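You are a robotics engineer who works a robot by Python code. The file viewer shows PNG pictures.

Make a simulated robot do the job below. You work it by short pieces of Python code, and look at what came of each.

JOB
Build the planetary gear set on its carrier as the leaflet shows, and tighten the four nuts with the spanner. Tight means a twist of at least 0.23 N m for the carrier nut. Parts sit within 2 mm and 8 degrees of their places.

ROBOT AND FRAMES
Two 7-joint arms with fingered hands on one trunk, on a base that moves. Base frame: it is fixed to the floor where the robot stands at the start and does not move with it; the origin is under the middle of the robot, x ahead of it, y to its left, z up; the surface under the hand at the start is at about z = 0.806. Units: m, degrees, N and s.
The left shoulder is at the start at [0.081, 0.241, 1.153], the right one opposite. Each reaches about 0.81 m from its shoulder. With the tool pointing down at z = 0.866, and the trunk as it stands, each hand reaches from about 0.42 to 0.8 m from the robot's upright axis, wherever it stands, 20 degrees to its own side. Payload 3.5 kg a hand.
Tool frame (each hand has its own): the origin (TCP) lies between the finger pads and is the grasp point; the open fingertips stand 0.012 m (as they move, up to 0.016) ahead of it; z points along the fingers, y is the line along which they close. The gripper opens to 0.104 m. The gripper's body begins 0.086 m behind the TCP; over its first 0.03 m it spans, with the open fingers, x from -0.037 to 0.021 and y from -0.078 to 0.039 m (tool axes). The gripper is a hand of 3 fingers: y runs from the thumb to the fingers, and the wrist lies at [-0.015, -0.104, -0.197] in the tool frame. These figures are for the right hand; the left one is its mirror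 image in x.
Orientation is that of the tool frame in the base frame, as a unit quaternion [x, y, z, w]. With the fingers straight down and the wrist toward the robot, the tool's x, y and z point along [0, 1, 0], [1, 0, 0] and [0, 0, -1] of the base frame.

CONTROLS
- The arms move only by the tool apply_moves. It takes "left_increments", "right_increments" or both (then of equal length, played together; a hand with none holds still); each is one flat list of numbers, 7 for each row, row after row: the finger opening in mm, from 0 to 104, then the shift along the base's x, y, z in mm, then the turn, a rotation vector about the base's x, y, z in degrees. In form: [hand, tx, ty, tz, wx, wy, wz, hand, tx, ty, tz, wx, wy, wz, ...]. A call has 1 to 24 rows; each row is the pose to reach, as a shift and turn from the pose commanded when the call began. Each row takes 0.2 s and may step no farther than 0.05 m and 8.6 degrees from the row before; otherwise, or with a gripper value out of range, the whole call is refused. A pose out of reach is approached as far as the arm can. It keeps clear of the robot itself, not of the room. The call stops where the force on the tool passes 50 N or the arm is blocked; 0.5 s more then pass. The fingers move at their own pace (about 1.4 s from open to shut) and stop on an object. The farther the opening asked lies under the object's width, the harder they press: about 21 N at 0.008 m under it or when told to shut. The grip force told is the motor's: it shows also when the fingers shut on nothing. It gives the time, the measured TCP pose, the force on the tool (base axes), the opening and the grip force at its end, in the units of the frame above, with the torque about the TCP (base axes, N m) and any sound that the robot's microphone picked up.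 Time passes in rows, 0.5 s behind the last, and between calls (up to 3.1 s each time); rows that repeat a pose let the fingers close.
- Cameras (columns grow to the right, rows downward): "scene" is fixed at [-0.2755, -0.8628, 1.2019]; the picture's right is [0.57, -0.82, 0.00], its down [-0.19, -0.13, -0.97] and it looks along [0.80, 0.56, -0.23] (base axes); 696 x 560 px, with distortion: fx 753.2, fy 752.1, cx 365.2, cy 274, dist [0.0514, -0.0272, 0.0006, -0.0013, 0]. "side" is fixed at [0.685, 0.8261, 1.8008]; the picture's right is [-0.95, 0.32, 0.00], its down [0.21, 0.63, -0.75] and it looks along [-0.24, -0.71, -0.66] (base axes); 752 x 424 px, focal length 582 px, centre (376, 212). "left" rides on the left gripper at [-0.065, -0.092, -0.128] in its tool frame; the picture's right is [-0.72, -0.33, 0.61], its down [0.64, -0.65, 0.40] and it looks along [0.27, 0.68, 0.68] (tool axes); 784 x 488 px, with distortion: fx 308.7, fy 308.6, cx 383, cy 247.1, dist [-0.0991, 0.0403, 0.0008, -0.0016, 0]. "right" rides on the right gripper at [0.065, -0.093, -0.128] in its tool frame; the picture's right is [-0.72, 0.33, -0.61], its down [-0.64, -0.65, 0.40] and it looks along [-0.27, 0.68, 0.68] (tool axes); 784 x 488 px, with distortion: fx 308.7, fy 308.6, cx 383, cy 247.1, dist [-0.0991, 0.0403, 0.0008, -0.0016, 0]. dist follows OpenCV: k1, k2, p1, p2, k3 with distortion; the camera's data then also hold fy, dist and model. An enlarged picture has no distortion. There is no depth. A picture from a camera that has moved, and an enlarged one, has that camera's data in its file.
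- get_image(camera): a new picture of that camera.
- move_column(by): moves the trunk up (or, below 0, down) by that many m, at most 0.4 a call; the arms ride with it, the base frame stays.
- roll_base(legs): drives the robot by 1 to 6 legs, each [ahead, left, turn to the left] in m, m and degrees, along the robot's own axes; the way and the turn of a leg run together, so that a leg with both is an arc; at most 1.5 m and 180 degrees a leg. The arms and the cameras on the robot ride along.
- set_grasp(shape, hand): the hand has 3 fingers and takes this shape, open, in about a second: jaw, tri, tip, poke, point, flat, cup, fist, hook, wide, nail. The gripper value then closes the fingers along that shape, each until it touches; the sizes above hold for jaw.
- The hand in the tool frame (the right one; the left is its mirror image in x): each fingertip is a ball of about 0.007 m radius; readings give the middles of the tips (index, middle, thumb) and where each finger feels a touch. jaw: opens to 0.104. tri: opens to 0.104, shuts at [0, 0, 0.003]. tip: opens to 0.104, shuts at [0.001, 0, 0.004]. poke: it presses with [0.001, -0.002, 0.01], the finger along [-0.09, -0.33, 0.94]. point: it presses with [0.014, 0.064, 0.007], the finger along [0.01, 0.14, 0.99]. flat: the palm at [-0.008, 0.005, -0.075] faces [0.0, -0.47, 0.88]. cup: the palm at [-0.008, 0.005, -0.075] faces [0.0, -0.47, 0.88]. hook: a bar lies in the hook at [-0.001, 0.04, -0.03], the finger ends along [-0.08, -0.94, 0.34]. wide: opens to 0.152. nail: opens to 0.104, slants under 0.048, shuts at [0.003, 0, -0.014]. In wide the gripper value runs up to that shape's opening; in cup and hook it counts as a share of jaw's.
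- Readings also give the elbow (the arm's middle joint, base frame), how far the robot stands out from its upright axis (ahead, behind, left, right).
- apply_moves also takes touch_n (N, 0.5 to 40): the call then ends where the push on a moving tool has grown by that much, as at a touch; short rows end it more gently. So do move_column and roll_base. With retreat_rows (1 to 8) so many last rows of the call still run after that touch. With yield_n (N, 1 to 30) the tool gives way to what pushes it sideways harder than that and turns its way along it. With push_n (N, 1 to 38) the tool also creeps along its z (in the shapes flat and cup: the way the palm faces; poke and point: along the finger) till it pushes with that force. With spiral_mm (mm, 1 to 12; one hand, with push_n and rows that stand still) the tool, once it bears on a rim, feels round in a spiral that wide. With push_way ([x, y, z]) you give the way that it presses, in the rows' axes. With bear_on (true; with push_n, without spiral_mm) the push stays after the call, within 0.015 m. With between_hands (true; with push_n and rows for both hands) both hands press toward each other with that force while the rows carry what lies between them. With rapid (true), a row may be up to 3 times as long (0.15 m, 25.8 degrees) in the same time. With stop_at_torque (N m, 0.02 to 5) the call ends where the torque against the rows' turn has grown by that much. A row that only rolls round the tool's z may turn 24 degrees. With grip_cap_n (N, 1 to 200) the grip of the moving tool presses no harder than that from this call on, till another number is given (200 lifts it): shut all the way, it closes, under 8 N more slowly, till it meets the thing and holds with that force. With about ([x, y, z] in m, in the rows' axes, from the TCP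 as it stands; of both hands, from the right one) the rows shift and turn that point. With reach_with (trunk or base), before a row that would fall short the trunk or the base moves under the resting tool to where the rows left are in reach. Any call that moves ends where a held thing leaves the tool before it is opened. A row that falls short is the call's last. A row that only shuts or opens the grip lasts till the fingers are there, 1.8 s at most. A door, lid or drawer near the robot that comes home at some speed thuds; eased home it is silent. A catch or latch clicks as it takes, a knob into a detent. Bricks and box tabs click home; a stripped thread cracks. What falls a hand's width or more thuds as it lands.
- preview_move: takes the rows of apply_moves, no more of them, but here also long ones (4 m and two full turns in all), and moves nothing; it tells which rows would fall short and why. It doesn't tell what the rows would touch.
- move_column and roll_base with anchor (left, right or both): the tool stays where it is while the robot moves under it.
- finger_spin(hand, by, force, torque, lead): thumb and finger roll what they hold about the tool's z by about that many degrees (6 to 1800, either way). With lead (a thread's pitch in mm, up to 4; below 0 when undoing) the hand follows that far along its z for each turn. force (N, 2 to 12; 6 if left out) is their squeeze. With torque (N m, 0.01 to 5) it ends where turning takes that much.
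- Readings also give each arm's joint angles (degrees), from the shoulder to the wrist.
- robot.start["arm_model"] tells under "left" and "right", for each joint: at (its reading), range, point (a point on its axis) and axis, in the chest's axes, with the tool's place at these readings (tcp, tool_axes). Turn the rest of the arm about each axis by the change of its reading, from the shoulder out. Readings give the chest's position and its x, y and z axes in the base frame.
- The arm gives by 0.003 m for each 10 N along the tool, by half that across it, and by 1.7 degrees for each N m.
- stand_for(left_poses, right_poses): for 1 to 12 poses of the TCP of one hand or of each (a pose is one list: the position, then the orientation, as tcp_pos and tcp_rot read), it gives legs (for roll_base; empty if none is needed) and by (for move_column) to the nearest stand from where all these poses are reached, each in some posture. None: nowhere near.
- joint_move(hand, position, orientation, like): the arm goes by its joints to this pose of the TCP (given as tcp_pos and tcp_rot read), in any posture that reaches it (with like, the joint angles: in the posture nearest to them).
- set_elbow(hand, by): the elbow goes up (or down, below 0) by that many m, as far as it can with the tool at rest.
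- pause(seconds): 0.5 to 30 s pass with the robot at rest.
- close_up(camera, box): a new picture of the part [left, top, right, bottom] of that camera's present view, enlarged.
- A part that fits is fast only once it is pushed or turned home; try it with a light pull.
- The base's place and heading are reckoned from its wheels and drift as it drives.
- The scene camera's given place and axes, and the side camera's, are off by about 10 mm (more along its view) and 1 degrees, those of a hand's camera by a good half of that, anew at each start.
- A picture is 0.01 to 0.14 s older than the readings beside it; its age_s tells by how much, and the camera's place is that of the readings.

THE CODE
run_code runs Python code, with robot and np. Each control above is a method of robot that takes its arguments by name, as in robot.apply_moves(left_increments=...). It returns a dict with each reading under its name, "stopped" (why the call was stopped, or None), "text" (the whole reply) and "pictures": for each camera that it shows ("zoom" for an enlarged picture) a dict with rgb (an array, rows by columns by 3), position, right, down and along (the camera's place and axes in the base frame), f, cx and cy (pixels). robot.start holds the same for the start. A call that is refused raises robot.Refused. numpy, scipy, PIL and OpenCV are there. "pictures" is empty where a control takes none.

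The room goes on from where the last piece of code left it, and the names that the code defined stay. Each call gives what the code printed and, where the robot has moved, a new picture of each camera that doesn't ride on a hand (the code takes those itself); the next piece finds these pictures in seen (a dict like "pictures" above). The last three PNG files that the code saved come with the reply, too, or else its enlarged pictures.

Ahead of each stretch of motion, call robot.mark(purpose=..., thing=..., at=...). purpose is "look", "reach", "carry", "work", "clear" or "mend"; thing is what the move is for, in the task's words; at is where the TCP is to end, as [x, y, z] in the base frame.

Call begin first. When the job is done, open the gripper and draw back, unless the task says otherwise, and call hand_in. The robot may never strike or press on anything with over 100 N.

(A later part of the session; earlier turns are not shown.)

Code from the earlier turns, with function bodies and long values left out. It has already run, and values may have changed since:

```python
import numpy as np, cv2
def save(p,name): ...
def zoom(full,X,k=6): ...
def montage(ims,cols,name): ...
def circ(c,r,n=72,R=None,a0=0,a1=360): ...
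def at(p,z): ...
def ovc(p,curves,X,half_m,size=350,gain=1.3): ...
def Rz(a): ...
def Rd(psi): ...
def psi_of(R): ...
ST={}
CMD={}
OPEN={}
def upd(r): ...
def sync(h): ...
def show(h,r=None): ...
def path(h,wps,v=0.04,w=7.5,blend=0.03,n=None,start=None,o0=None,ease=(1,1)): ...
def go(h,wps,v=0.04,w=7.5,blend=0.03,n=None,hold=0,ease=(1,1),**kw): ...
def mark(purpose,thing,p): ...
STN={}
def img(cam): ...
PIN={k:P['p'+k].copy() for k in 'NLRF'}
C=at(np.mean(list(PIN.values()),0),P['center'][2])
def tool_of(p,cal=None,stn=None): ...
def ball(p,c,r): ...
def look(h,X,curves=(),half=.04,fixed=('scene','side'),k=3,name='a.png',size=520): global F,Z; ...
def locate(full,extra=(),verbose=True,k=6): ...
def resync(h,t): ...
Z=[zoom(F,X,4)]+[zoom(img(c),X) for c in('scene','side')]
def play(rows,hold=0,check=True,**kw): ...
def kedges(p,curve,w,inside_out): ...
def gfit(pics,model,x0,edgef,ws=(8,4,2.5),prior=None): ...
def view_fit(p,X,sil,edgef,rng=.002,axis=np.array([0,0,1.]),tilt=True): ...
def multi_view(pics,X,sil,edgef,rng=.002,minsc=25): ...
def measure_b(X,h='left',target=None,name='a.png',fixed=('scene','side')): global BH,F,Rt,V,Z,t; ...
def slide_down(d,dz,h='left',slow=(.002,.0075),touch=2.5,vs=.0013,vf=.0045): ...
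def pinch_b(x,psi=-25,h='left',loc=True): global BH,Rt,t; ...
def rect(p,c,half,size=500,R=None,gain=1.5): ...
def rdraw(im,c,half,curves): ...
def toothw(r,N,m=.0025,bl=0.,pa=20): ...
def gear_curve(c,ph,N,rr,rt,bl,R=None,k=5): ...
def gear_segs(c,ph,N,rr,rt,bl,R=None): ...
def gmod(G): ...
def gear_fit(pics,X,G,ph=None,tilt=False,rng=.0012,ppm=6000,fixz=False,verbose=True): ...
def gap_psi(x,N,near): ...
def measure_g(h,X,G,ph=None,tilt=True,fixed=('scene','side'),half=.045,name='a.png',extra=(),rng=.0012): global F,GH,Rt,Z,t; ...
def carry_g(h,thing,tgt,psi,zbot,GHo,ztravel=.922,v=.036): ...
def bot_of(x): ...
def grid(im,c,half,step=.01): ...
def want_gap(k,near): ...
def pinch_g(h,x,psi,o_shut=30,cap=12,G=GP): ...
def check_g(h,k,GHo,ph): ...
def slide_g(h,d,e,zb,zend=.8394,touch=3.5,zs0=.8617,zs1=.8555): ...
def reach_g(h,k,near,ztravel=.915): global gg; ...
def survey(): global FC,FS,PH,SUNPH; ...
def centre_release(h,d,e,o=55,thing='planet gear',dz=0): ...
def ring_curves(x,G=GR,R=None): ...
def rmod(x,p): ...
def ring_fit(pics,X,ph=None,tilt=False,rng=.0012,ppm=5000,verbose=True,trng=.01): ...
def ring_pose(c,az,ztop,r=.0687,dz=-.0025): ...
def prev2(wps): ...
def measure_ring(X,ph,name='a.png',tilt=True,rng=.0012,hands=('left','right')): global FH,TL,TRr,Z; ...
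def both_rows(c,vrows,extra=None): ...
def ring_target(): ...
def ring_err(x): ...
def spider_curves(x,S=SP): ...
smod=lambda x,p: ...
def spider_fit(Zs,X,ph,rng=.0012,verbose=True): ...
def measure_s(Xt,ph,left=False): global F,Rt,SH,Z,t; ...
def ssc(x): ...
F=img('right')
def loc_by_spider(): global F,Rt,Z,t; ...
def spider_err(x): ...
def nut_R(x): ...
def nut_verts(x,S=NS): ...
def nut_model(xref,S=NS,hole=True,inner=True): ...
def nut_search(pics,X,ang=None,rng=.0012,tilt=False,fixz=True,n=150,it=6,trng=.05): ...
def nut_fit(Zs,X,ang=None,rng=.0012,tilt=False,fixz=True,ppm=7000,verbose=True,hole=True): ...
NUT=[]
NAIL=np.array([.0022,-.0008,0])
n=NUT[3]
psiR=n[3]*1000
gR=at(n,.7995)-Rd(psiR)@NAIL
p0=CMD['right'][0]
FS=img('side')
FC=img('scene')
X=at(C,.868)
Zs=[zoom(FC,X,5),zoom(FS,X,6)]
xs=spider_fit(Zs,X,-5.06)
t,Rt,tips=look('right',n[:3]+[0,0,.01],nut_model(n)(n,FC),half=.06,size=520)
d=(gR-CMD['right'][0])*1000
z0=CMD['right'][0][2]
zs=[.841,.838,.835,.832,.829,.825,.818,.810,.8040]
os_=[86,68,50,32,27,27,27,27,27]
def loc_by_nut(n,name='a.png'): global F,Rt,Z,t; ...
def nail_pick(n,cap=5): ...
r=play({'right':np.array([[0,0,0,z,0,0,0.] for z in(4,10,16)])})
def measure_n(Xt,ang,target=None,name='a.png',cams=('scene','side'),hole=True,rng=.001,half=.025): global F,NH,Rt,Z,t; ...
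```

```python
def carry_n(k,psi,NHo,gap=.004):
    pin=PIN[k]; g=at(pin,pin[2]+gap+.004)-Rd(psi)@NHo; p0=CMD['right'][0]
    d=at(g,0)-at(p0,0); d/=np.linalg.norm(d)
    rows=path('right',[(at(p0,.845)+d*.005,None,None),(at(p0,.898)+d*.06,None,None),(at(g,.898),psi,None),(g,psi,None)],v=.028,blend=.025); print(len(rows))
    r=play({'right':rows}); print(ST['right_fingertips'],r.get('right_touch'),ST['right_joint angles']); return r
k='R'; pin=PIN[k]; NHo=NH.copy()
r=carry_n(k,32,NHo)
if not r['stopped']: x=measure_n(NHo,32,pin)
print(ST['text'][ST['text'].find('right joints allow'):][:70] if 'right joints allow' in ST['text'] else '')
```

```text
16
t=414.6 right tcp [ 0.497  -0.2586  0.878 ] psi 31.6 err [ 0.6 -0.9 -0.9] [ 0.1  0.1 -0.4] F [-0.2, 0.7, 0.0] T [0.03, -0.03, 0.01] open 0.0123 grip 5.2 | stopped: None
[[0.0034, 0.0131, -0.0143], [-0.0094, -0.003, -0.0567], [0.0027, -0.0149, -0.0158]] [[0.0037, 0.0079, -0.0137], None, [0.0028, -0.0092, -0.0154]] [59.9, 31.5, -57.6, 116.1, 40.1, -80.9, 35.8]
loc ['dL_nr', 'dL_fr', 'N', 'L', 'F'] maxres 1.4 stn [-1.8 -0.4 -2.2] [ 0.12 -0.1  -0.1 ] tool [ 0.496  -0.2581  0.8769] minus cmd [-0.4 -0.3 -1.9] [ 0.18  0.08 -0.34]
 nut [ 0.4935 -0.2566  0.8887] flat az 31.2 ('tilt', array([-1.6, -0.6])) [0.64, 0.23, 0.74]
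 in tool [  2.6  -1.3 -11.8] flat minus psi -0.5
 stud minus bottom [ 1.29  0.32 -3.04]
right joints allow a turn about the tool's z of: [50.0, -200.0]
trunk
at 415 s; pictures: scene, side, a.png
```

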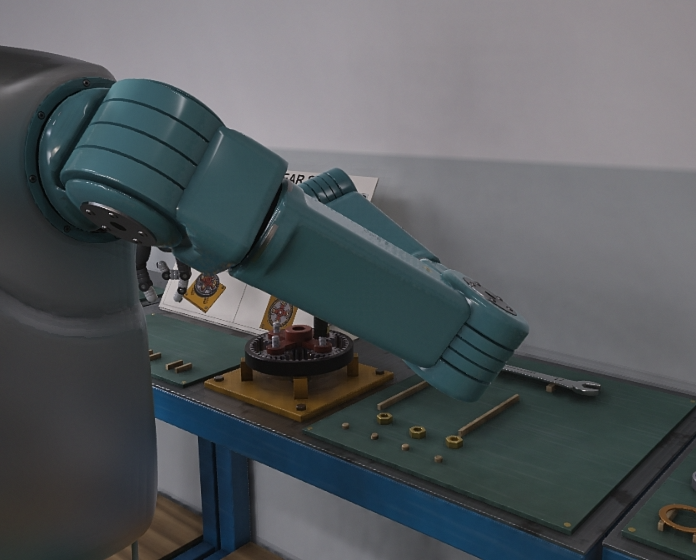

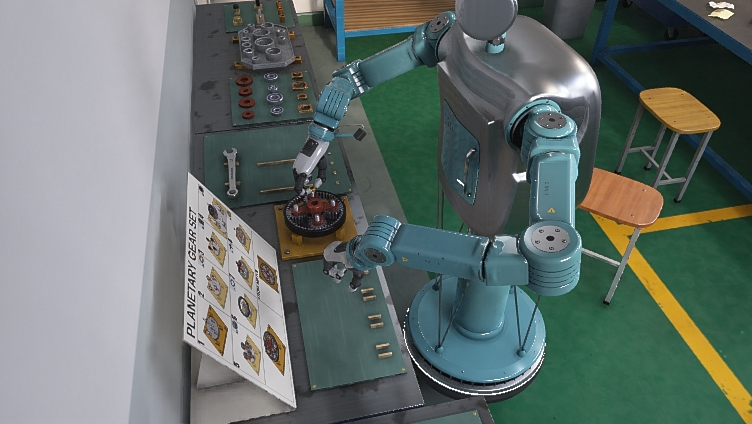

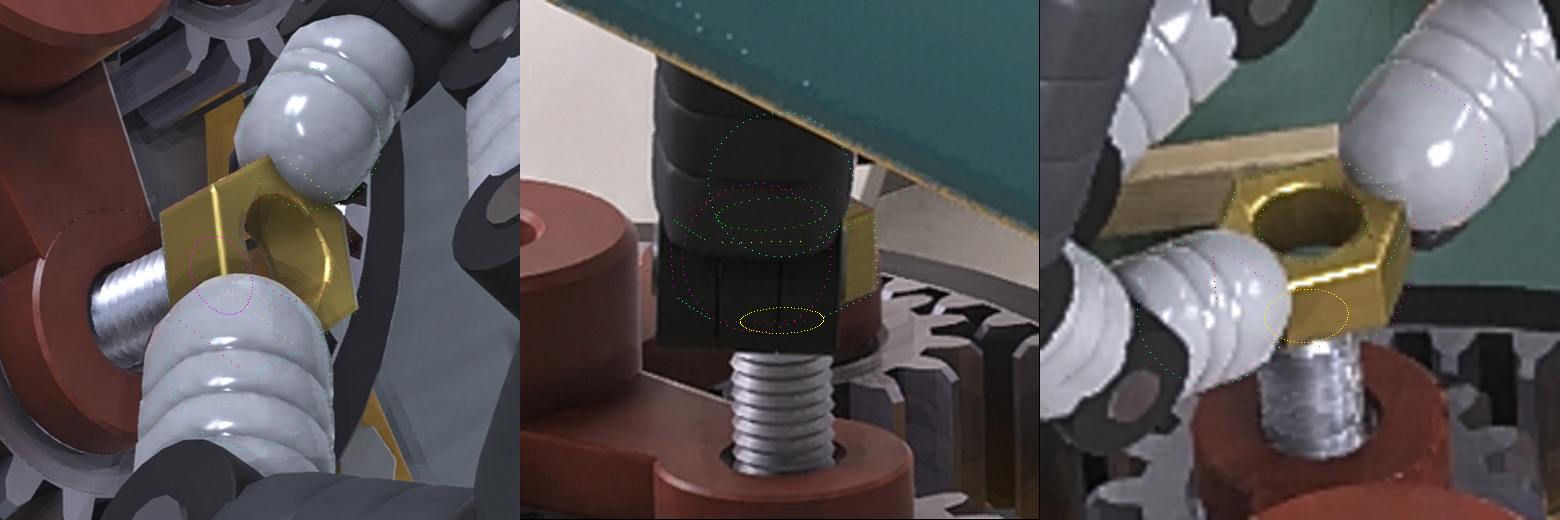

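```python
NHo=NH.copy(); b=x[:3]-nut_R(x)[:,2]*.004; d=(pin-b)*1000
zs=[-.5,-1.8,-2.8,-3.6,-4.4,-5.2,-6.0]
r=play({'right':np.array([[0,d[0],d[1],z,0,0,0] for z in zs])},touch_n=2); print(ST['right_fingertips'],r.get('right_touch'))
x=measure_n(NHo,32,pin)
```

```text
t=416.3 right tcp [ 0.4984 -0.2593  0.8696] psi 31.6 err [ 1.1 -1.5 -1.3] [ 0.1  0.1 -0.4] F [-1.3, -0.2, -0.5] T [0.02, -0.01, 0.0] open 0.0122 grip 4.6 | stopped: None
[[0.0034, 0.0131, -0.0143], [-0.0094, -0.003, -0.0567], [0.0027, -0.0149, -0.0158]] [[0.0023, 0.009, -0.0125], None, [0.0032, -0.009, -0.0143]]
loc ['dL_nr', 'N', 'L', 'F'] maxres 1.4 stn [-2.1  0.5 -1.6] [ 0.1  -0.07  0.02] tool [ 0.497  -0.258   0.8704] minus cmd [-0.3 -0.2 -0.5] [ 0.18  0.11 -0.37]
 nut [ 0.4948 -0.2564  0.8818] flat az 30.3 ('tilt', array([ 0.7, -5. ])) [0.5, 0.2, 0.56]
 in tool [  2.5  -1.  -11.4] flat minus psi -1.3
 stud minus bottom [-0.29 -0.01  3.8 ]
at 416 s; pictures: scene, side, a.png
```

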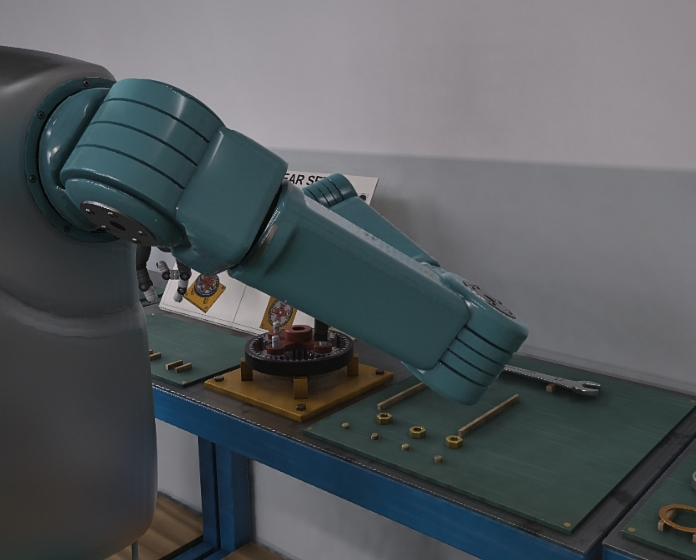

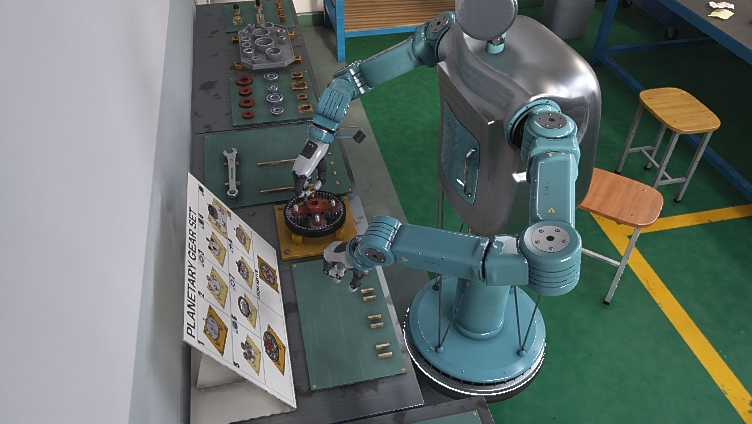

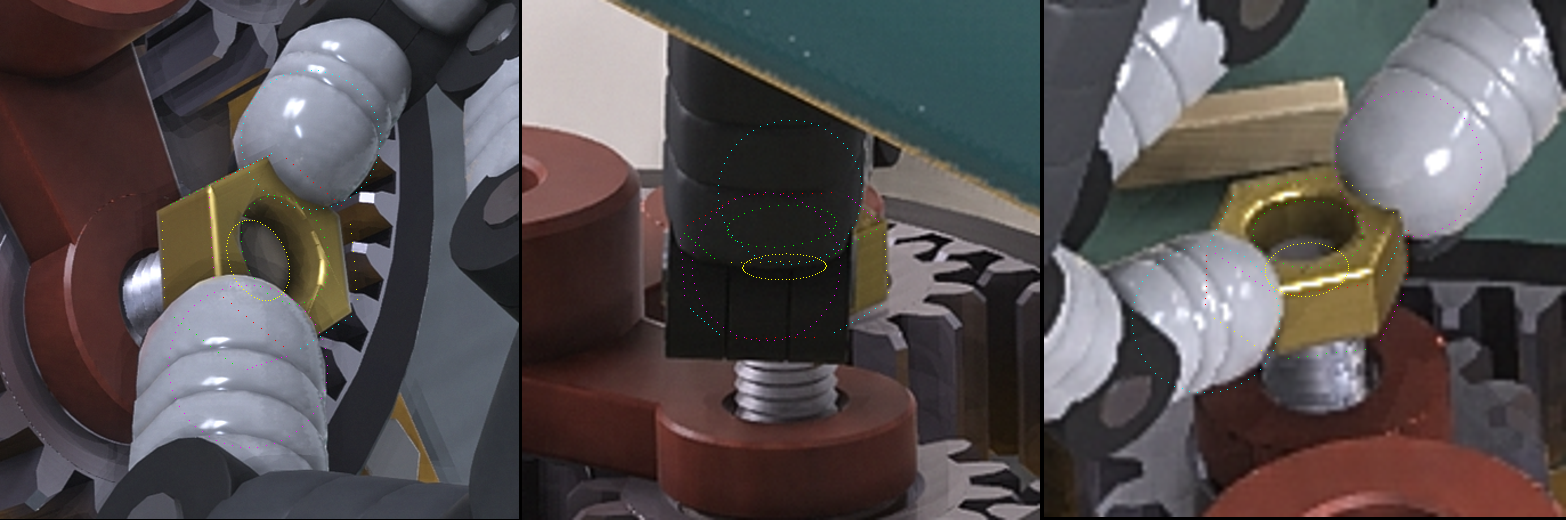

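```python
r=play({'right':np.array([[0,-.2,0,z,0,0,0] for z in -np.arange(1,8)*.7])},touch_n=2); print(ST['right_fingertips'],r.get('right_touch'))
x=measure_n(NH.copy(),32,pin)
```

```text
t=418.6 right tcp [ 0.4965 -0.2586  0.8674] psi 31.6 err [-0.3 -0.6  1.9] [ 0.1  0.2 -0.4] F [1.9, 0.2, 0.0] T [-0.01, 0.01, -0.02] open 0.0123 grip 4.9 | stopped: stopped in row 7 (right hand): the force on the tool changed by as much as was asked; the commanded pose now lies on the row's line, as far along as the tool got
    ["stopped in row 7 (right hand): the force on the tool changed by as much as was asked; the commanded pose now lies on the row's line, as far along as the tool got"]
[[0.0037, 0.013, -0.0123], [-0.0094, -0.003, -0.0567], [0.0027, -0.0149, -0.0158]] [[0.0019, 0.0081, -0.0122], None, [0.003, -0.0096, -0.0145]]
loc ['dL_nr', 'N', 'L', 'R', 'F'] maxres 2.1 stn [-0.4  0.1 -0.7] [ 0.16 -0.04 -0.  ] tool [ 0.4967 -0.2575  0.8653] minus cmd [ 0.2  1.1 -2.1] [ 0.11 -0.03  0.06]
 nut [ 0.4949 -0.2564  0.8761] flat az 31.1 ('tilt', array([-0.8, -1.6])) [0.6, 0.23, 0.79]
 in tool [  2.   -0.9 -10.8] flat minus psi -0.6
 stud minus bottom [-0.15  0.05  9.51]
at 419 s; pictures: scene, side, a.png
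```

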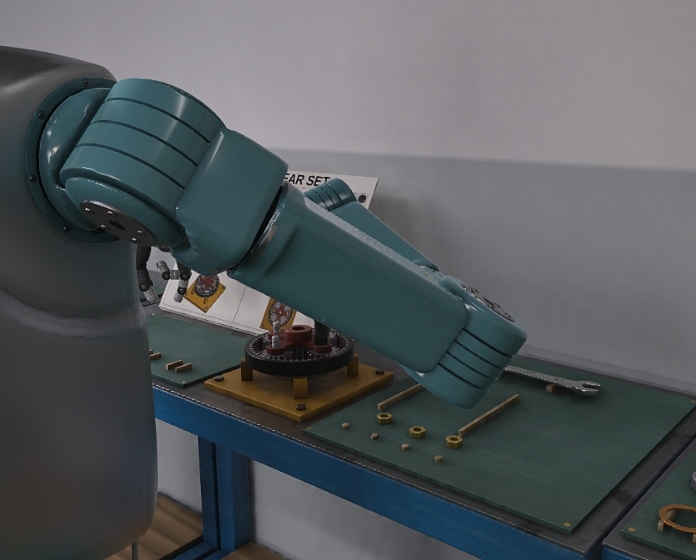

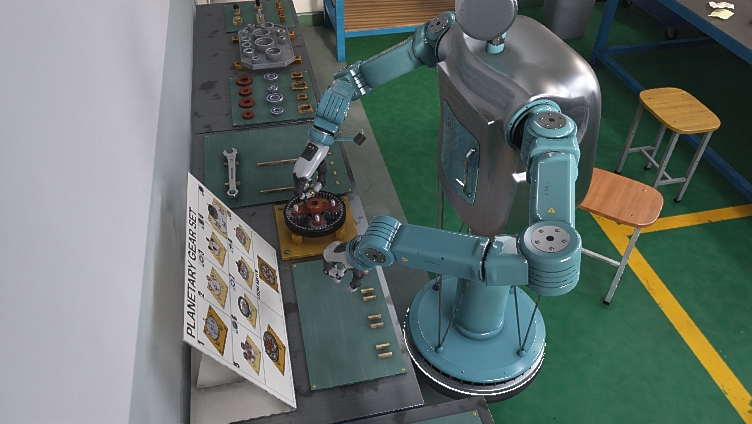

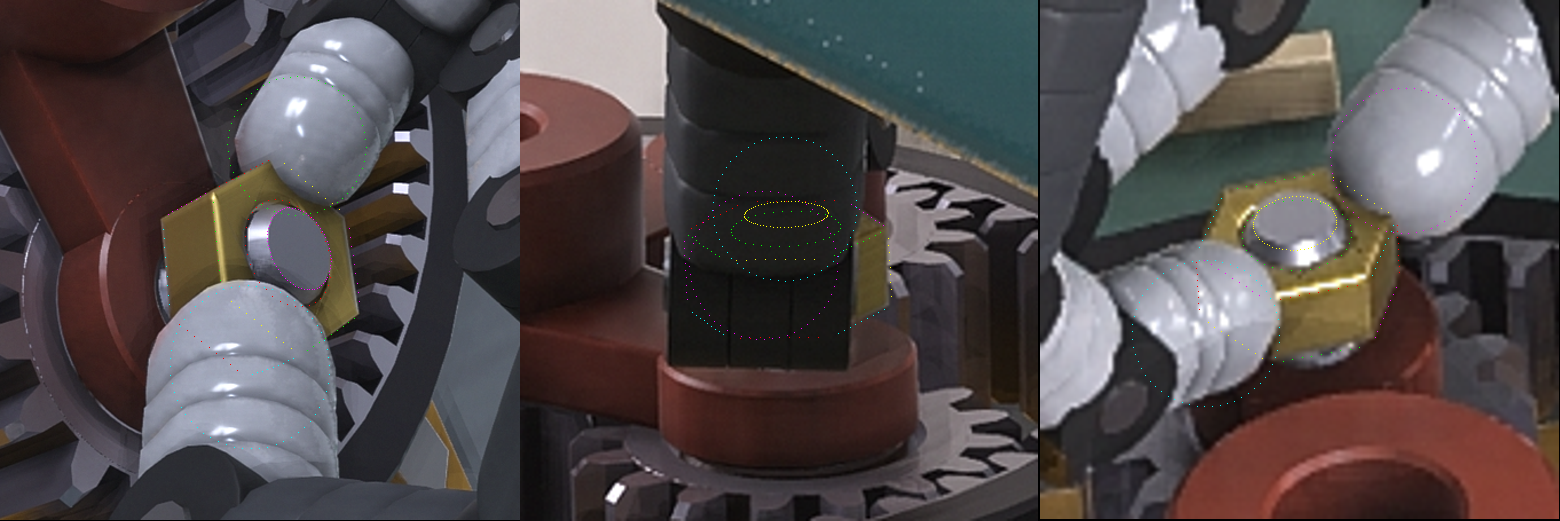

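```python
r=play({'right':np.array([[0,.3,0,0,0,0,0.]]*4)},push_n=2,push_way=[0,0,-1]); print(ST['right_fingertips'],r.get('right_touch'),r.get('right_mean force'))
x=measure_n(NH.copy(),32,pin,cams=('side','scene','left'))
```

```text
t=419.6 right tcp [ 0.4966 -0.2592  0.865 ] psi 31.6 err [-0.4 -1.7 -0.3] [ 0.  -0.2 -0. ] F [0.0, -0.2, 2.0] T [0.03, -0.02, 0.02] open 0.0128 grip 4.8 | stopped: None
[[0.003, 0.0123, -0.0136], [-0.0094, -0.003, -0.0567], [0.0027, -0.0149, -0.0158]] [[0.001, 0.0085, -0.0111], None, [0.0015, -0.009, -0.0151]] [0.26, -0.56, 2.07]
loc ['dL_nr', 'N', 'L', 'R', 'F'] maxres 2.1 stn [-0.6  0.7 -0.4] [0.18 0.03 0.04] tool [ 0.497  -0.2573  0.8642] minus cmd [ 0.4  1.9 -0.8] [0.13 0.03 0.09]
 nut [ 0.4951 -0.2565  0.8759] flat az 29.7 ('tilt', array([-3.4, -0.2])) [0.63, 0.76, 0.28, 0.23]
 in tool [  1.8  -1.1 -11.6] flat minus psi -2.0
 stud minus bottom [-0.27  0.34  9.79]
at 420 s; pictures: scene, side, a.png
```

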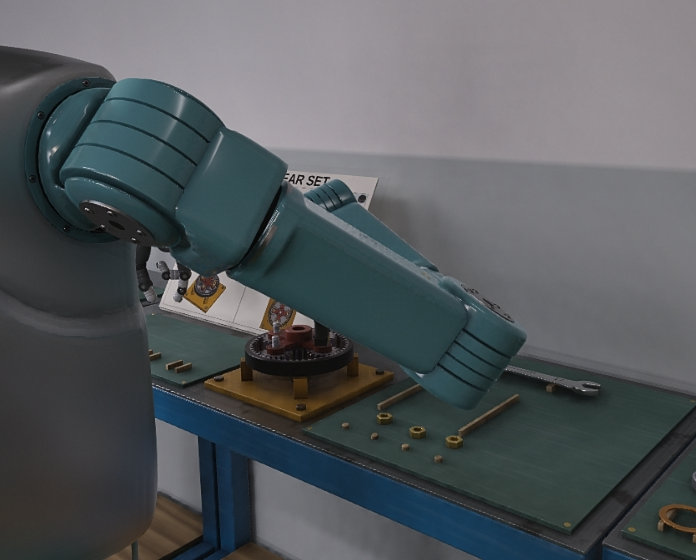

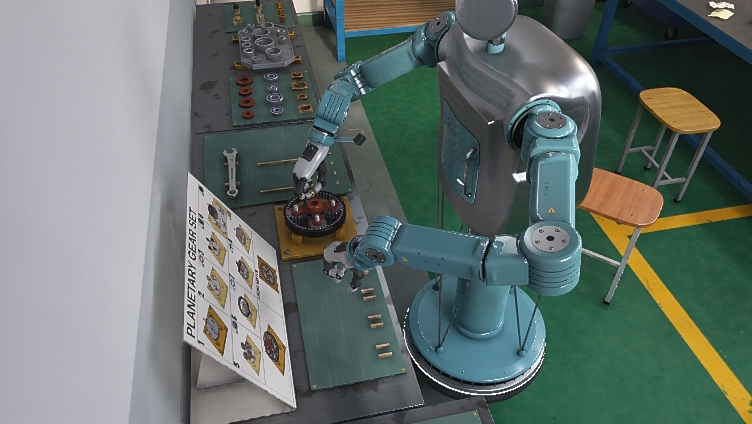

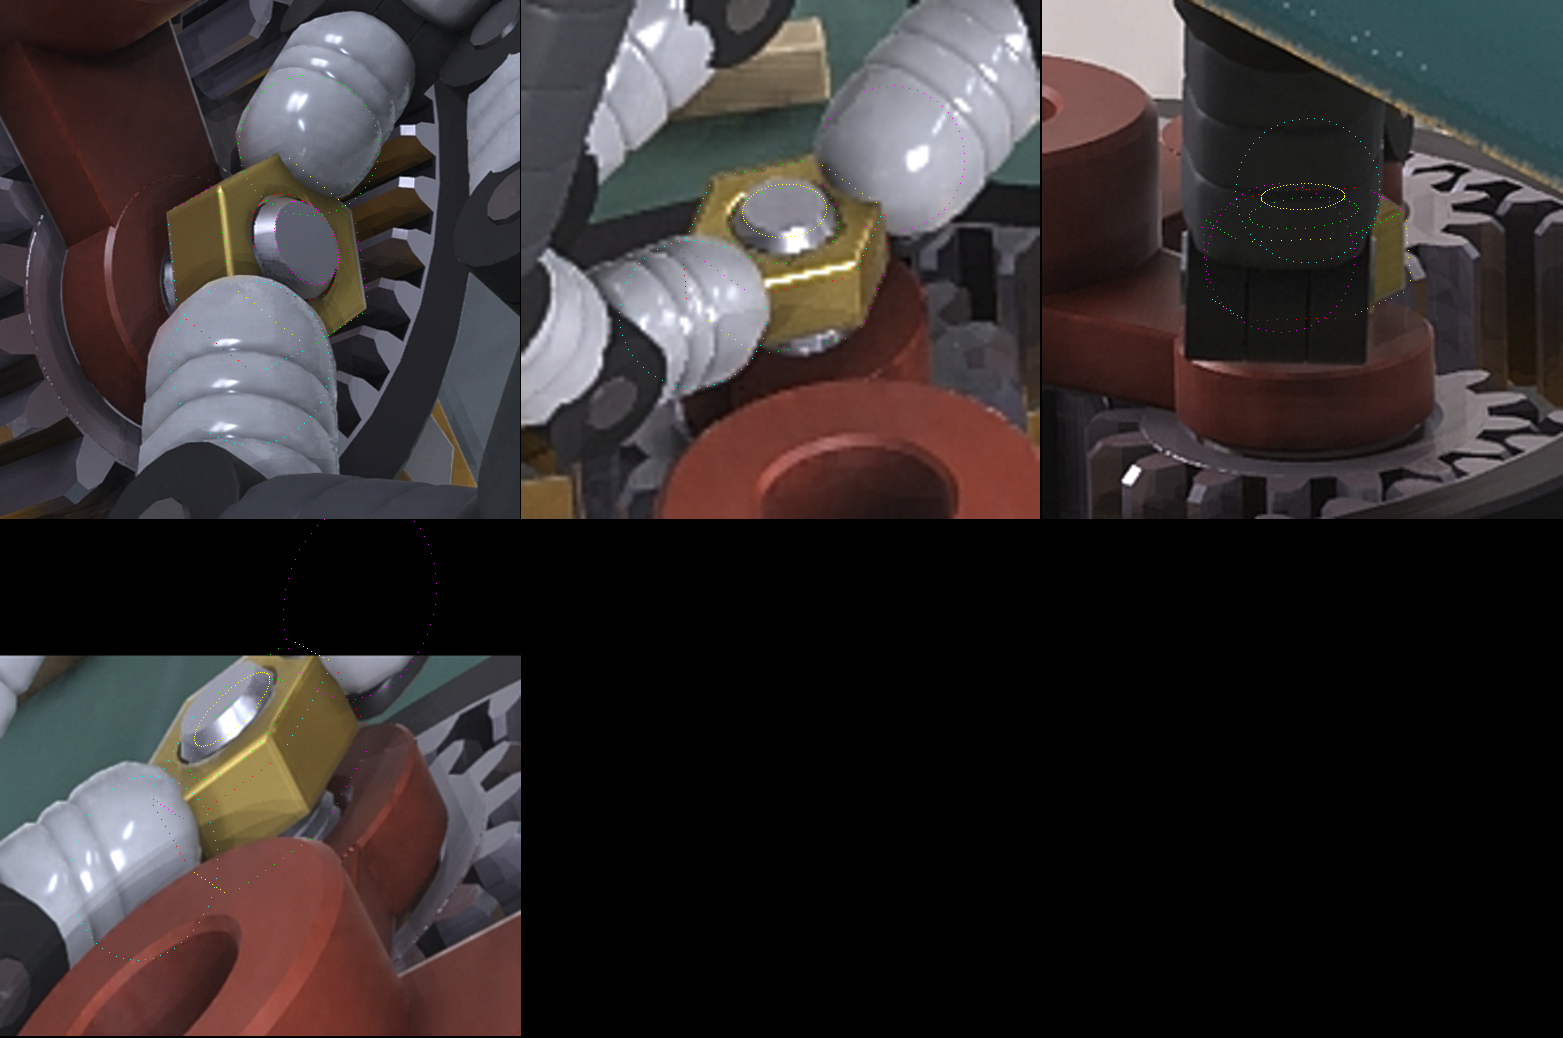

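```python
mark('work','nut',CMD['right'][0]-[0,0,.0035])
r=upd(robot.finger_spin(hand='right',by=360,lead=1.5)); print(r['text'][:1500]); sync('right'); OPEN['right']=ST['right_opening']*1000
x=measure_n(at(pin,.8745),None,pin,cams=('side',))
```

```text
clock: 424.5
left_tcp_pos: [0.4991, 0.0596, 0.8904]
left_tcp_rot: [0.953, 0.304, -0.001, -0.001]
left_wrist_force: [0.2, -0.1, 0.6]
left_ft_torque: [0.03, -0.02, -0.03]
left_opening: 0.0241
left_finger_force: 0.0
left_shape: tip
left_fingertips: [[0.0, 0.0204, 0.0037], [0.0082, -0.0041, -0.0464], [-0.0008, -0.0202, 0.0025]]
left_joint angles: [95.9, 66.0, -97.0, 107.6, 96.1, -44.7, -18.0]
left_elbow: [0.2313, 0.319, 1.1368]
right_tcp_pos: [0.497, -0.2576, 0.8642]
right_tcp_rot: [0.488, 0.873, 0.0, -0.002]
right_wrist_force: [0.4, -0.5, 0.5]
right_ft_torque: [-0.01, 0.04, 0.0]
right_opening: 0.0205
right_finger_force: 0.1
right_shape: nail
right_fingertips: [[0.0032, 0.0162, -0.0144], [-0.0081, -0.0041, -0.0503], [0.0025, -0.0185, -0.0153]]
right_joint angles: [58.5, 31.5, -58.3, 115.1, 38.6, -79.1, 35.5]
right_elbow: [0.2959, -0.5643, 0.9831]
trunk travel left (down, up): [-0.248, 0.506]
robot x, y, heading: [0.002, -0.19, 0.2]
stands out: [0.55, 0.24, 0.571, 0.449]
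chest position: [0.0626, -0.1878, 1.154]
chest axes: [[0.985, 0.003, -0.1725], [-0.003, 1.0, 0.0], [0.1725, 0.0005, 0.985]]
fingers rolled: 57.0
strokes: 2
stopped: it turns too hard, or the strokes slip, at about 0.35 N m
loc ['dL_nr', 'N', 'L', 'R', 'F'] maxres 2.0 stn [-0.7  0.8 -0.4] [0.16 0.05 0.05] tool [ 0.4965 -0.257   0.8636] minus cmd [-0.5  0.6 -0.6] [ 0.09 -0.06  0.1 ]
 nut [ 0.4945 -0.2564  0.8759] flat az 53.0 ('tilt', array([ 0.3, -1.2])) [0.65, 0.72]
 in tool [  1.7  -1.3 -12.3] flat minus psi 21.4
 stud minus bottom [ 0.3  -0.02  9.74]
at 425 s; pictures: scene, side, a.png
```

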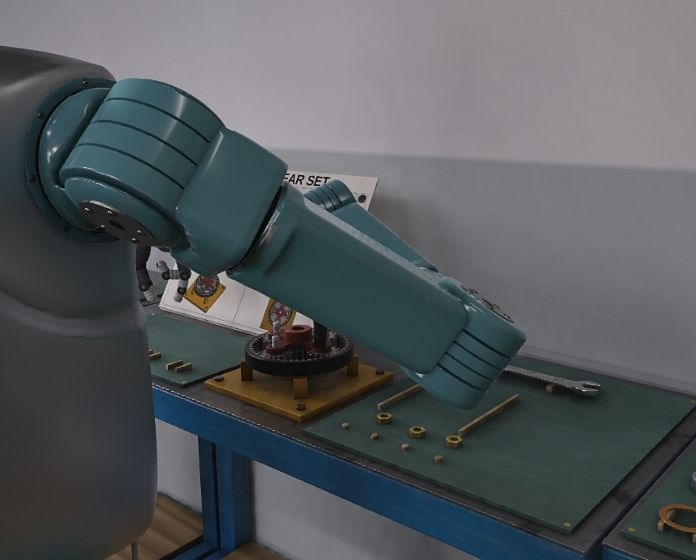

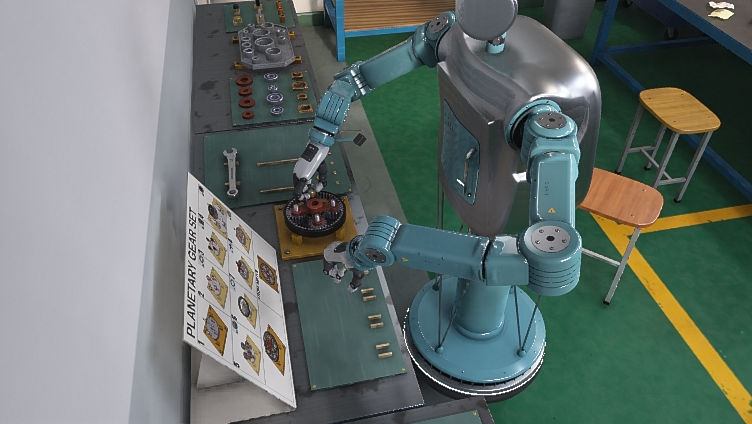

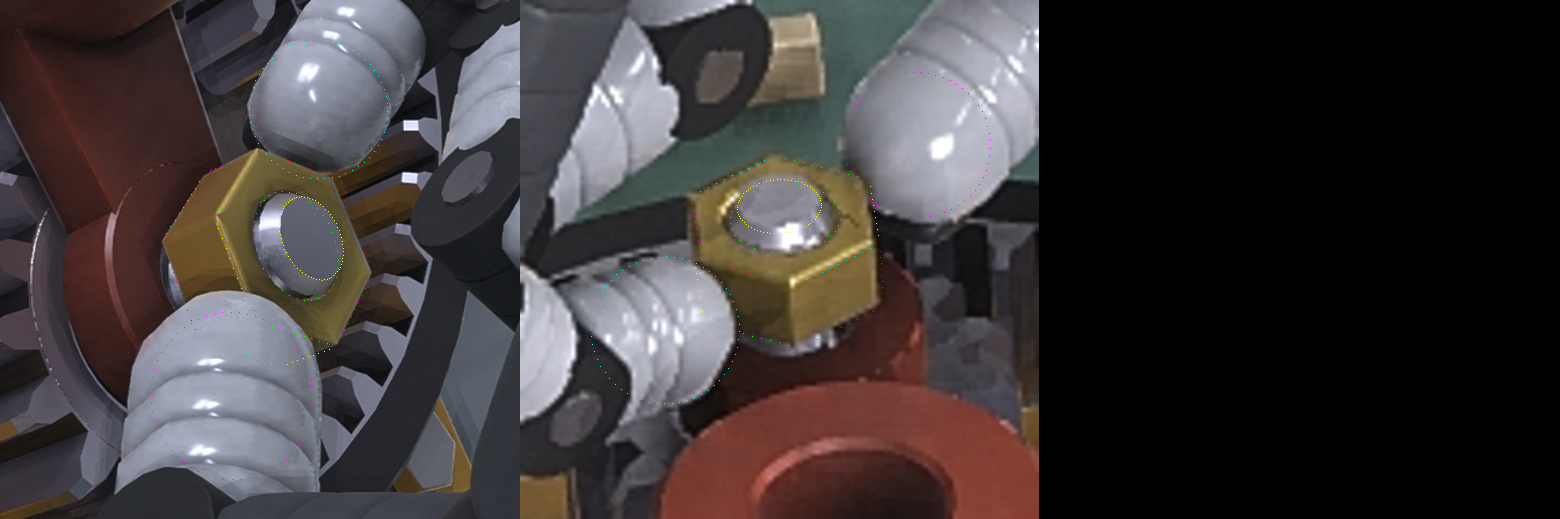

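```python
import inspect
show('right')
print({k:v for k,v in ST.items() if k.startswith('right')})
XR=at(PIN['R'],.8759)
F=img('right'); t,Rt=locate(F); print(t,psi_of(Rt))
Z=[zoom(F,XR,4.5)]+[zoom(img(c),XR) for c in ('scene','side')]
tips=t+F['tips']@Rt.T; print(tips, F['tips'])
montage([ovc(q,[],XR,.025,size=600,gain=1.4) for q in Z],3,'a.png')
save(F,'b.png')
save(img('scene'),'c.png')
```

```text
t=424.5 right tcp [ 0.497  -0.2576  0.8642] psi 31.6 err [ 0.5 -0.6  0.6] [0. 0. 0.] F [0.4, -0.5, 0.5] T [-0.01, 0.04, 0.0] open 0.0205 grip 0.1 | stopped: it turns too hard, or the strokes slip, at about 0.35 N m
{'right_tcp_pos': [0.497, -0.2576, 0.8642], 'right_tcp_rot': [0.488, 0.873, 0.0, -0.002], 'right_wrist_force': [0.4, -0.5, 0.5], 'right_ft_torque': [-0.01, 0.04, 0.0], 'right_opening': 0.0205, 'right_finger_force': 0.1, 'right_shape': 'nail', 'right_fingertips': [[0.0032, 0.0162, -0.0144], [-0.0081, -0.0041, -0.0503], [0.0025, -0.0185, -0.0153]], 'right_joint angles': [58.5, 31.5, -58.3, 115.1, 38.6, -79.1, 35.5], 'right_elbow': [0.2959, -0.5643, 0.9831], 'right_mean force': [0.26, -0.56, 2.07], "right joints allow a turn about the tool's z of": [130.0, -190.0], 'right_touch': [[0.001, 0.0085, -0.0111], None, [0.0015, -0.009, -0.0151]]}
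loc ['dL_nr', 'N', 'L', 'R', 'F'] maxres 2.0 stn [-0.7  0.8 -0.4] [0.16 0.05 0.04] tool [ 0.4965 -0.257   0.8636] minus cmd [ 0.  0. -0.] [ 0.09 -0.06  0.1 ]
[ 0.4965 -0.257   0.8636] 31.68679423731261
[[ 0.5086 -0.2459  0.878 ]
 [ 0.4974 -0.2663  0.9139]
 [ 0.4795 -0.2647  0.8789]] [[ 0.0032  0.0162 -0.0144]
 [-0.0081 -0.0041 -0.0503]
 [ 0.0025 -0.0185 -0.0153]]
at 425 s; pictures: a.png, b.png, c.png
```

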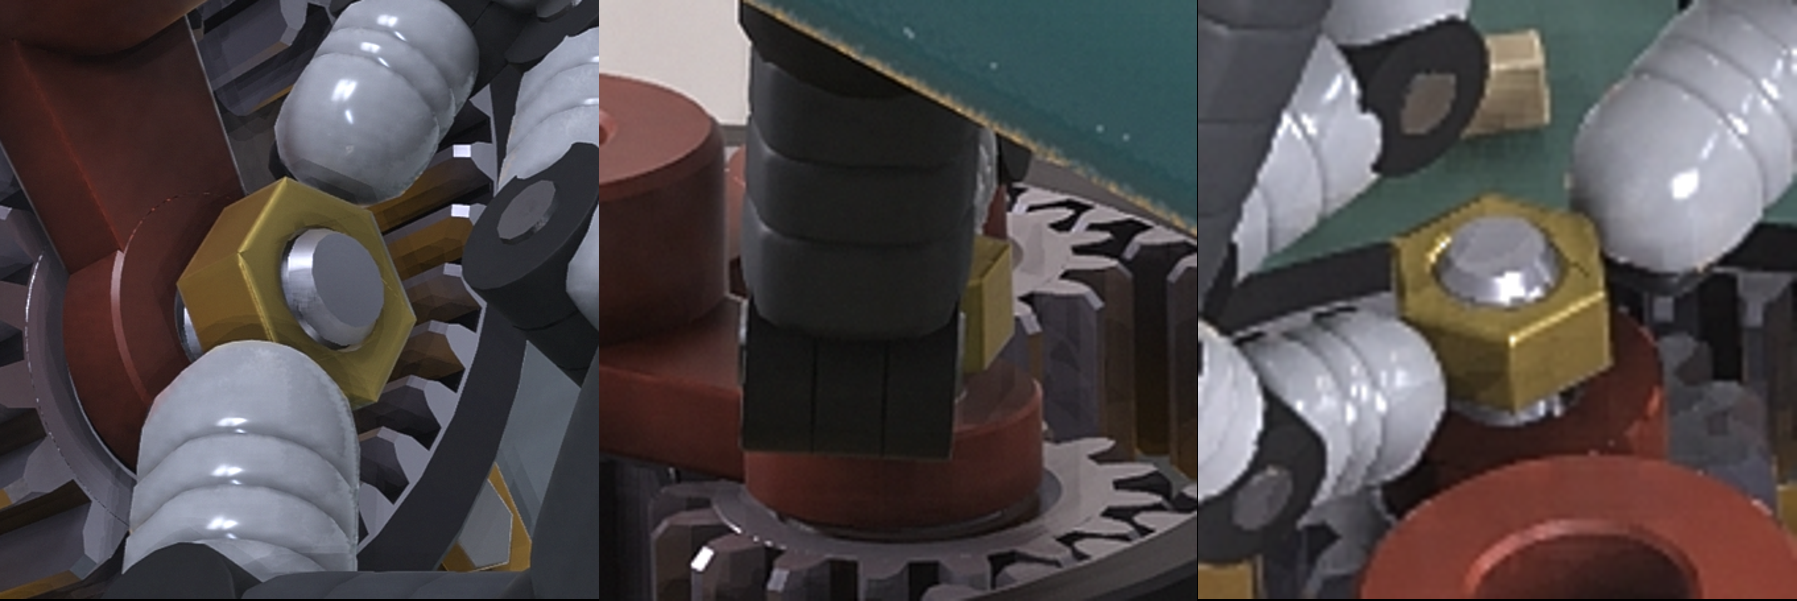

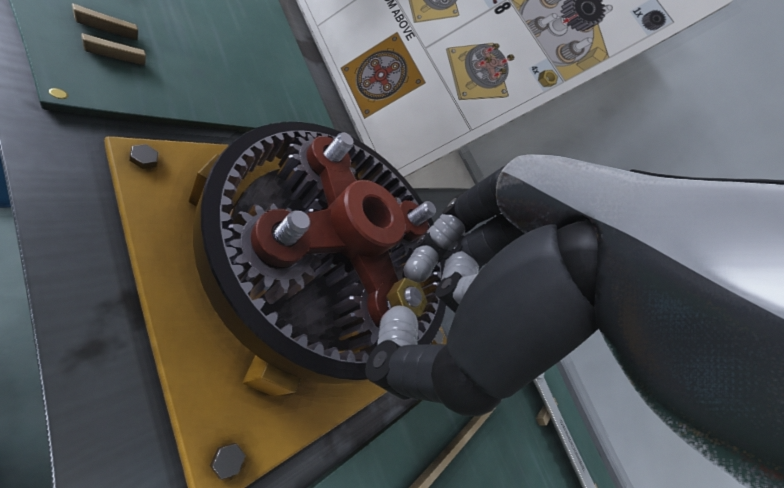

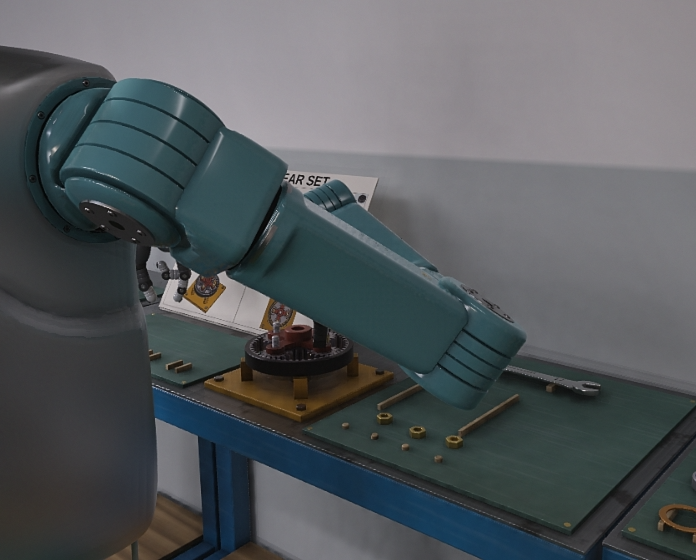

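```python
import dis
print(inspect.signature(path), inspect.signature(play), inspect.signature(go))
XR=at(PIN['R'],.8759)
x0,ss=nut_fit(Z,XR,53,rng=.001,tilt=True,fixz=False)
print(CMD['right'][0], OPEN)
NC=np.array([.002,-.001,0])
def rows_about(h,c,dpsi,op,step=8.,dz=0.):
    n=max(1,int(np.ceil(abs(dpsi)/step))); p0=CMD[h][0]; out=[]
    for i in range(1,n+1):
        a=dpsi*i/n; p=c+Rz(a)@(p0-c); p[2]=p0[2]+dz*i/n
        out.append([op,*((p-p0)*1000),0,0,a])
    return np.array(out)
rr=rows_about('right',XR,-72,0)
r=robot.preview_move(right_increments=[float(v) for v in rr.ravel()]); print(r['text'])
```

```text
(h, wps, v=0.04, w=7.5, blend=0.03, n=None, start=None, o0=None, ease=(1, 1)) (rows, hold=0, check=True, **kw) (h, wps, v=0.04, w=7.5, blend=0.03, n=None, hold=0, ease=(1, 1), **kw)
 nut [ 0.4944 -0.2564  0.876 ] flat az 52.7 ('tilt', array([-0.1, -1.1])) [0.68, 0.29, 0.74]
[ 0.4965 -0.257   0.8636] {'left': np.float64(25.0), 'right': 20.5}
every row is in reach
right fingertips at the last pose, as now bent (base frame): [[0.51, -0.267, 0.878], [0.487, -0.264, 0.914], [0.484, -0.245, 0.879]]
at 425 s; pictures: scene, side
```

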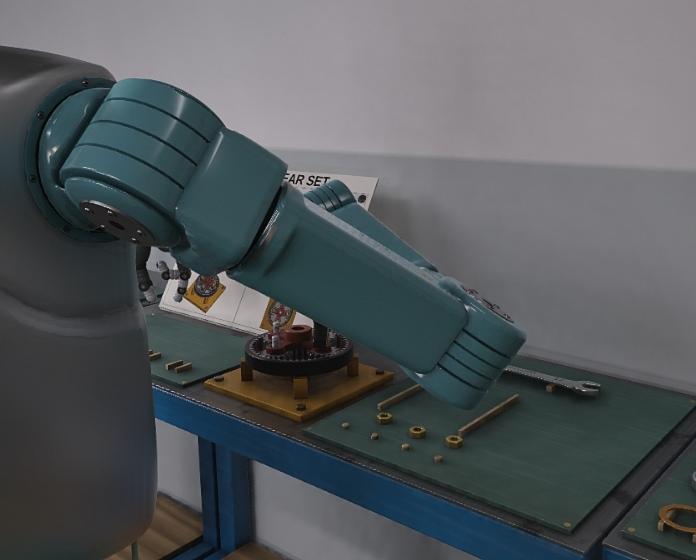

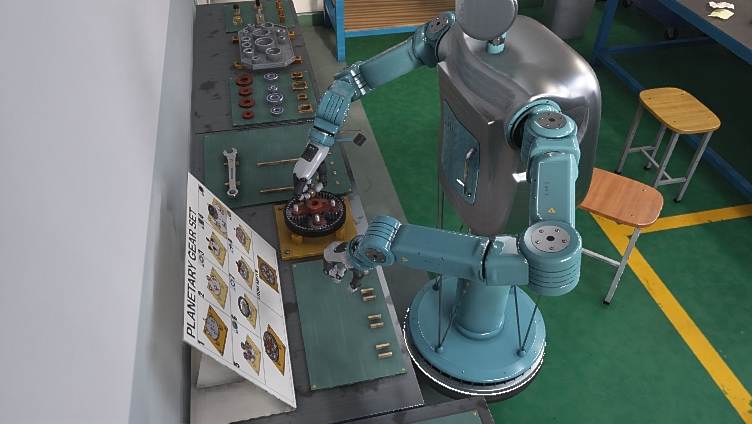

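```python
mark('work','nut on the right-hand stud',at(PIN['R'],.865))
g=at(PIN['R'],.8652)-CMD['right'][1]@np.array([.002,-.001,0]); print((g-CMD['right'][0])*1000)
r=go('right',[(g,None,0)],n=2,hold=2,grip_cap_n=6); print(r.get('right_touch'),ST['right_fingertips'])
rr=rows_about('right',XR,-66,0,step=7.4)
r=play({'right':rr},stop_at_torque=.12); print(r['text'][:900])
x=measure_n(XR,52.7-66)
```

```text
[ 0.2881 -0.5053  1.5669]
t=425.9 right tcp [ 0.4969 -0.2587  0.8648] psi 31.6 err [ 0.1 -1.2 -0.4] [ 0.  -0.2 -0. ] F [0.6, -0.1, -0.1] T [0.02, -0.01, 0.02] open 0.0145 grip 2.8 | stopped: None
[[0.0004, 0.009, -0.0111], None, [0.003, -0.0096, -0.0142]] [[0.0037, 0.0133, -0.0133], [-0.009, -0.004, -0.0529], [0.0024, -0.0163, -0.0147]]
t=428.1 right tcp [ 0.4955 -0.2592  0.8664] psi -34.3 err [ 0.9 -0.6  1.2] [-0.5 -0.1  0.1] F [-1.7, 2.4, 0.4] T [-0.03, -0.02, -0.02] open 0.0135 grip 6.3 | stopped: None
clock: 428.1
left_tcp_pos: [0.499, 0.0599, 0.8907]
left_tcp_rot: [0.953, 0.304, -0.001, 0.0]
left_wrist_force: [0.0, 1.2, -0.4]
left_ft_torque: [0.02, 0.0, -0.01]
left_opening: 0.0241
left_finger_force: 0.0
left_shape: tip
left_fingertips: [[0.0, 0.0204, 0.0037], [0.0082, -0.0041, -0.0464], [-0.0008, -0.0202, 0.0025]]
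left_joint angles: [95.9, 66.0, -97.0, 107.6, 96.1, -44.6, -18.0]
left_elbow: [0.2313, 0.319, 1.1368]
right_tcp_pos: [0.4955, -0.2592, 0.8664]
right_tcp_rot: [0.884, 0.467, 0.0, 0.003]
right_wrist_force: [-1.7, 2.4, 0.4]
right_ft_torque: [-0.03, -0.02, -0.02]
right_opening: 0.0135
right_finger_force: 6.3
right_shape: nail
right_fingertips: [[0.0037, 0.0133, -0.0133], [-0.0087, -0.0011, -0.0582], [0.0031, -0.015, -0.0149]]
right_touch: [[0.0007, 0.0091, -0.0098], -, [0.0043, -0.0097, -0.0124]]
right_joint angles: [75.1, 16.5, -80.0, 106.4, 32.5, -115.3, 109.9]
right_elbow: [
loc ['dR_fl', 'N', 'L', 'R', 'F'] maxres 0.6 stn [-1.2  0.9 -0.6] [ 0.01 -0.26 -0.1 ] tool [ 0.4944 -0.2596  0.8652] minus cmd [-0.2 -1.   0. ] [-0.5  -0.4   0.15]
 nut [ 0.4948 -0.2561  0.8756] flat az 43.6 ('tilt', array([-0.6,  1.9])) [0.51, 0.6, 0.64]
 in tool [  3.1  -1.5 -10.4] flat minus psi 17.9
at 428 s; pictures: scene, side, a.png
```

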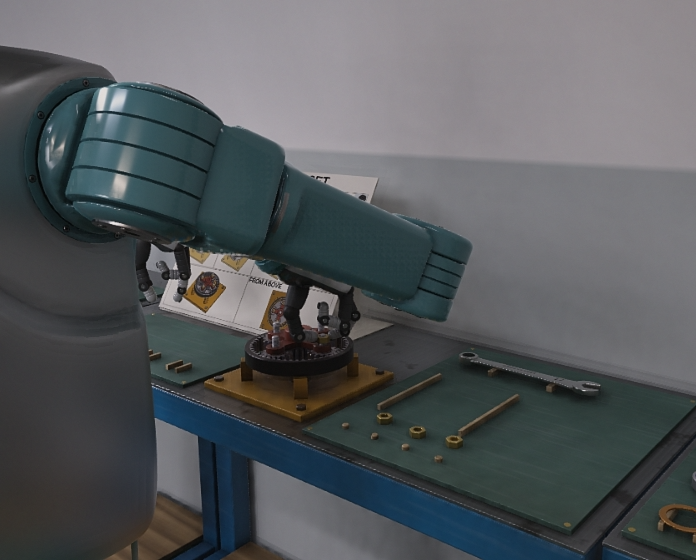

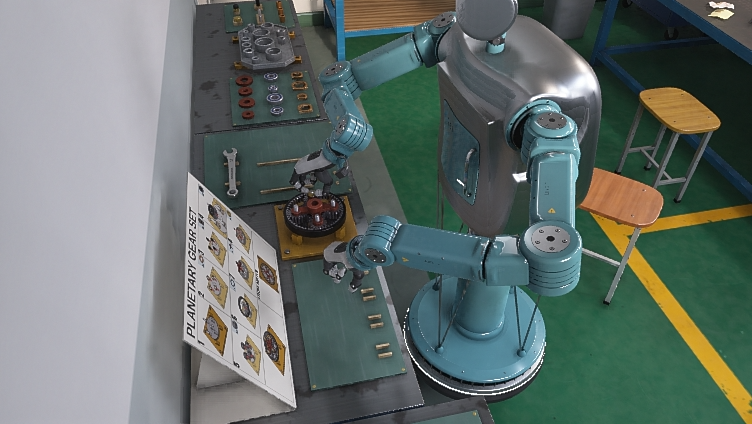

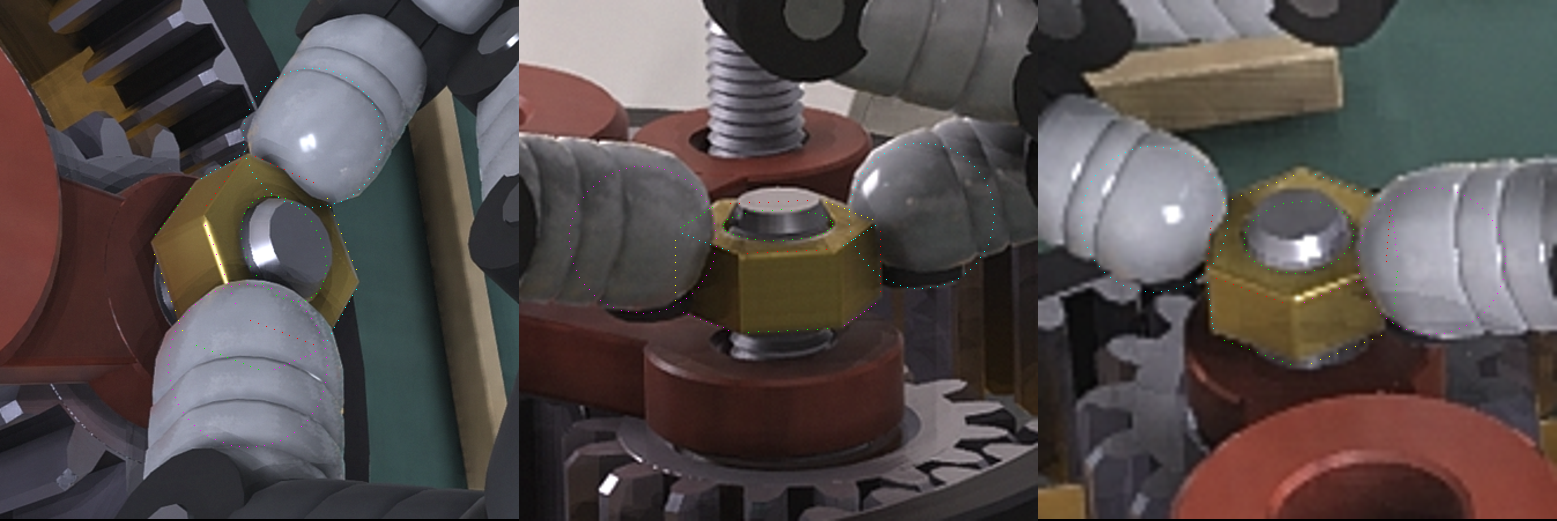

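```python
r=robot.finger_spin(hand='right',by=360,lead=.7,force=5); upd(r); sync('right'); print(r['text'][-700:]); show('right',r)
x=measure_n(XR,None)
```

```text
0.4958, -0.2594, 0.8648]
right_tcp_rot: [0.883, 0.469, 0.0, 0.001]
right_wrist_force: [-0.4, 0.1, -0.2]
right_ft_torque: [0.0, 0.03, 0.01]
right_opening: 0.02
right_finger_force: 0.2
right_shape: nail
right_fingertips: [[0.0078, 0.0183, -0.0132], [-0.0091, -0.0014, -0.0504], [-0.0029, -0.0169, -0.0154]]
right_joint angles: [74.9, 16.5, -79.8, 106.3, 32.5, -115.1, 109.5]
right_elbow: [0.3546, -0.4867, 1.0307]
trunk travel left (down, up): [-0.248, 0.506]
robot x, y, heading: [0.0021, -0.19, 0.2]
stands out: [0.555, 0.24, 0.571, 0.355]
chest position: [0.0626, -0.1879, 1.1541]
chest axes: [[0.985, 0.0029, -0.1723], [-0.0029, 1.0, 0.0], [0.1723, 0.0005, 0.985]]
fingers rolled: 359.0
strokes: 11
t=450.6 right tcp [ 0.4958 -0.2594  0.8648] psi -34.1 err [0. 0. 0.] [0. 0. 0.] F [-0.4, 0.1, -0.2] T [0.0, 0.03, 0.01] open 0.02 grip 0.2 | stopped: None
loc ['dL_fr', 'dR_fl', 'N', 'L', 'R', 'F'] maxres 1.9 stn [-1.4 -0.4 -1.4] [ 0.1  -0.32 -0.11] tool [ 0.4945 -0.2598  0.8644] minus cmd [-1.3 -0.4 -0.4] [ 0.02 -0.15 -0.03]
 nut [ 0.4948 -0.2561  0.8735] flat az 56.3 ('tilt', array([0.1, 0.9])) [0.62, 0.64, 0.85]
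 in tool [ 3.2 -1.8 -9.1] flat minus psi -29.7
at 451 s; pictures: scene, side, a.png
```

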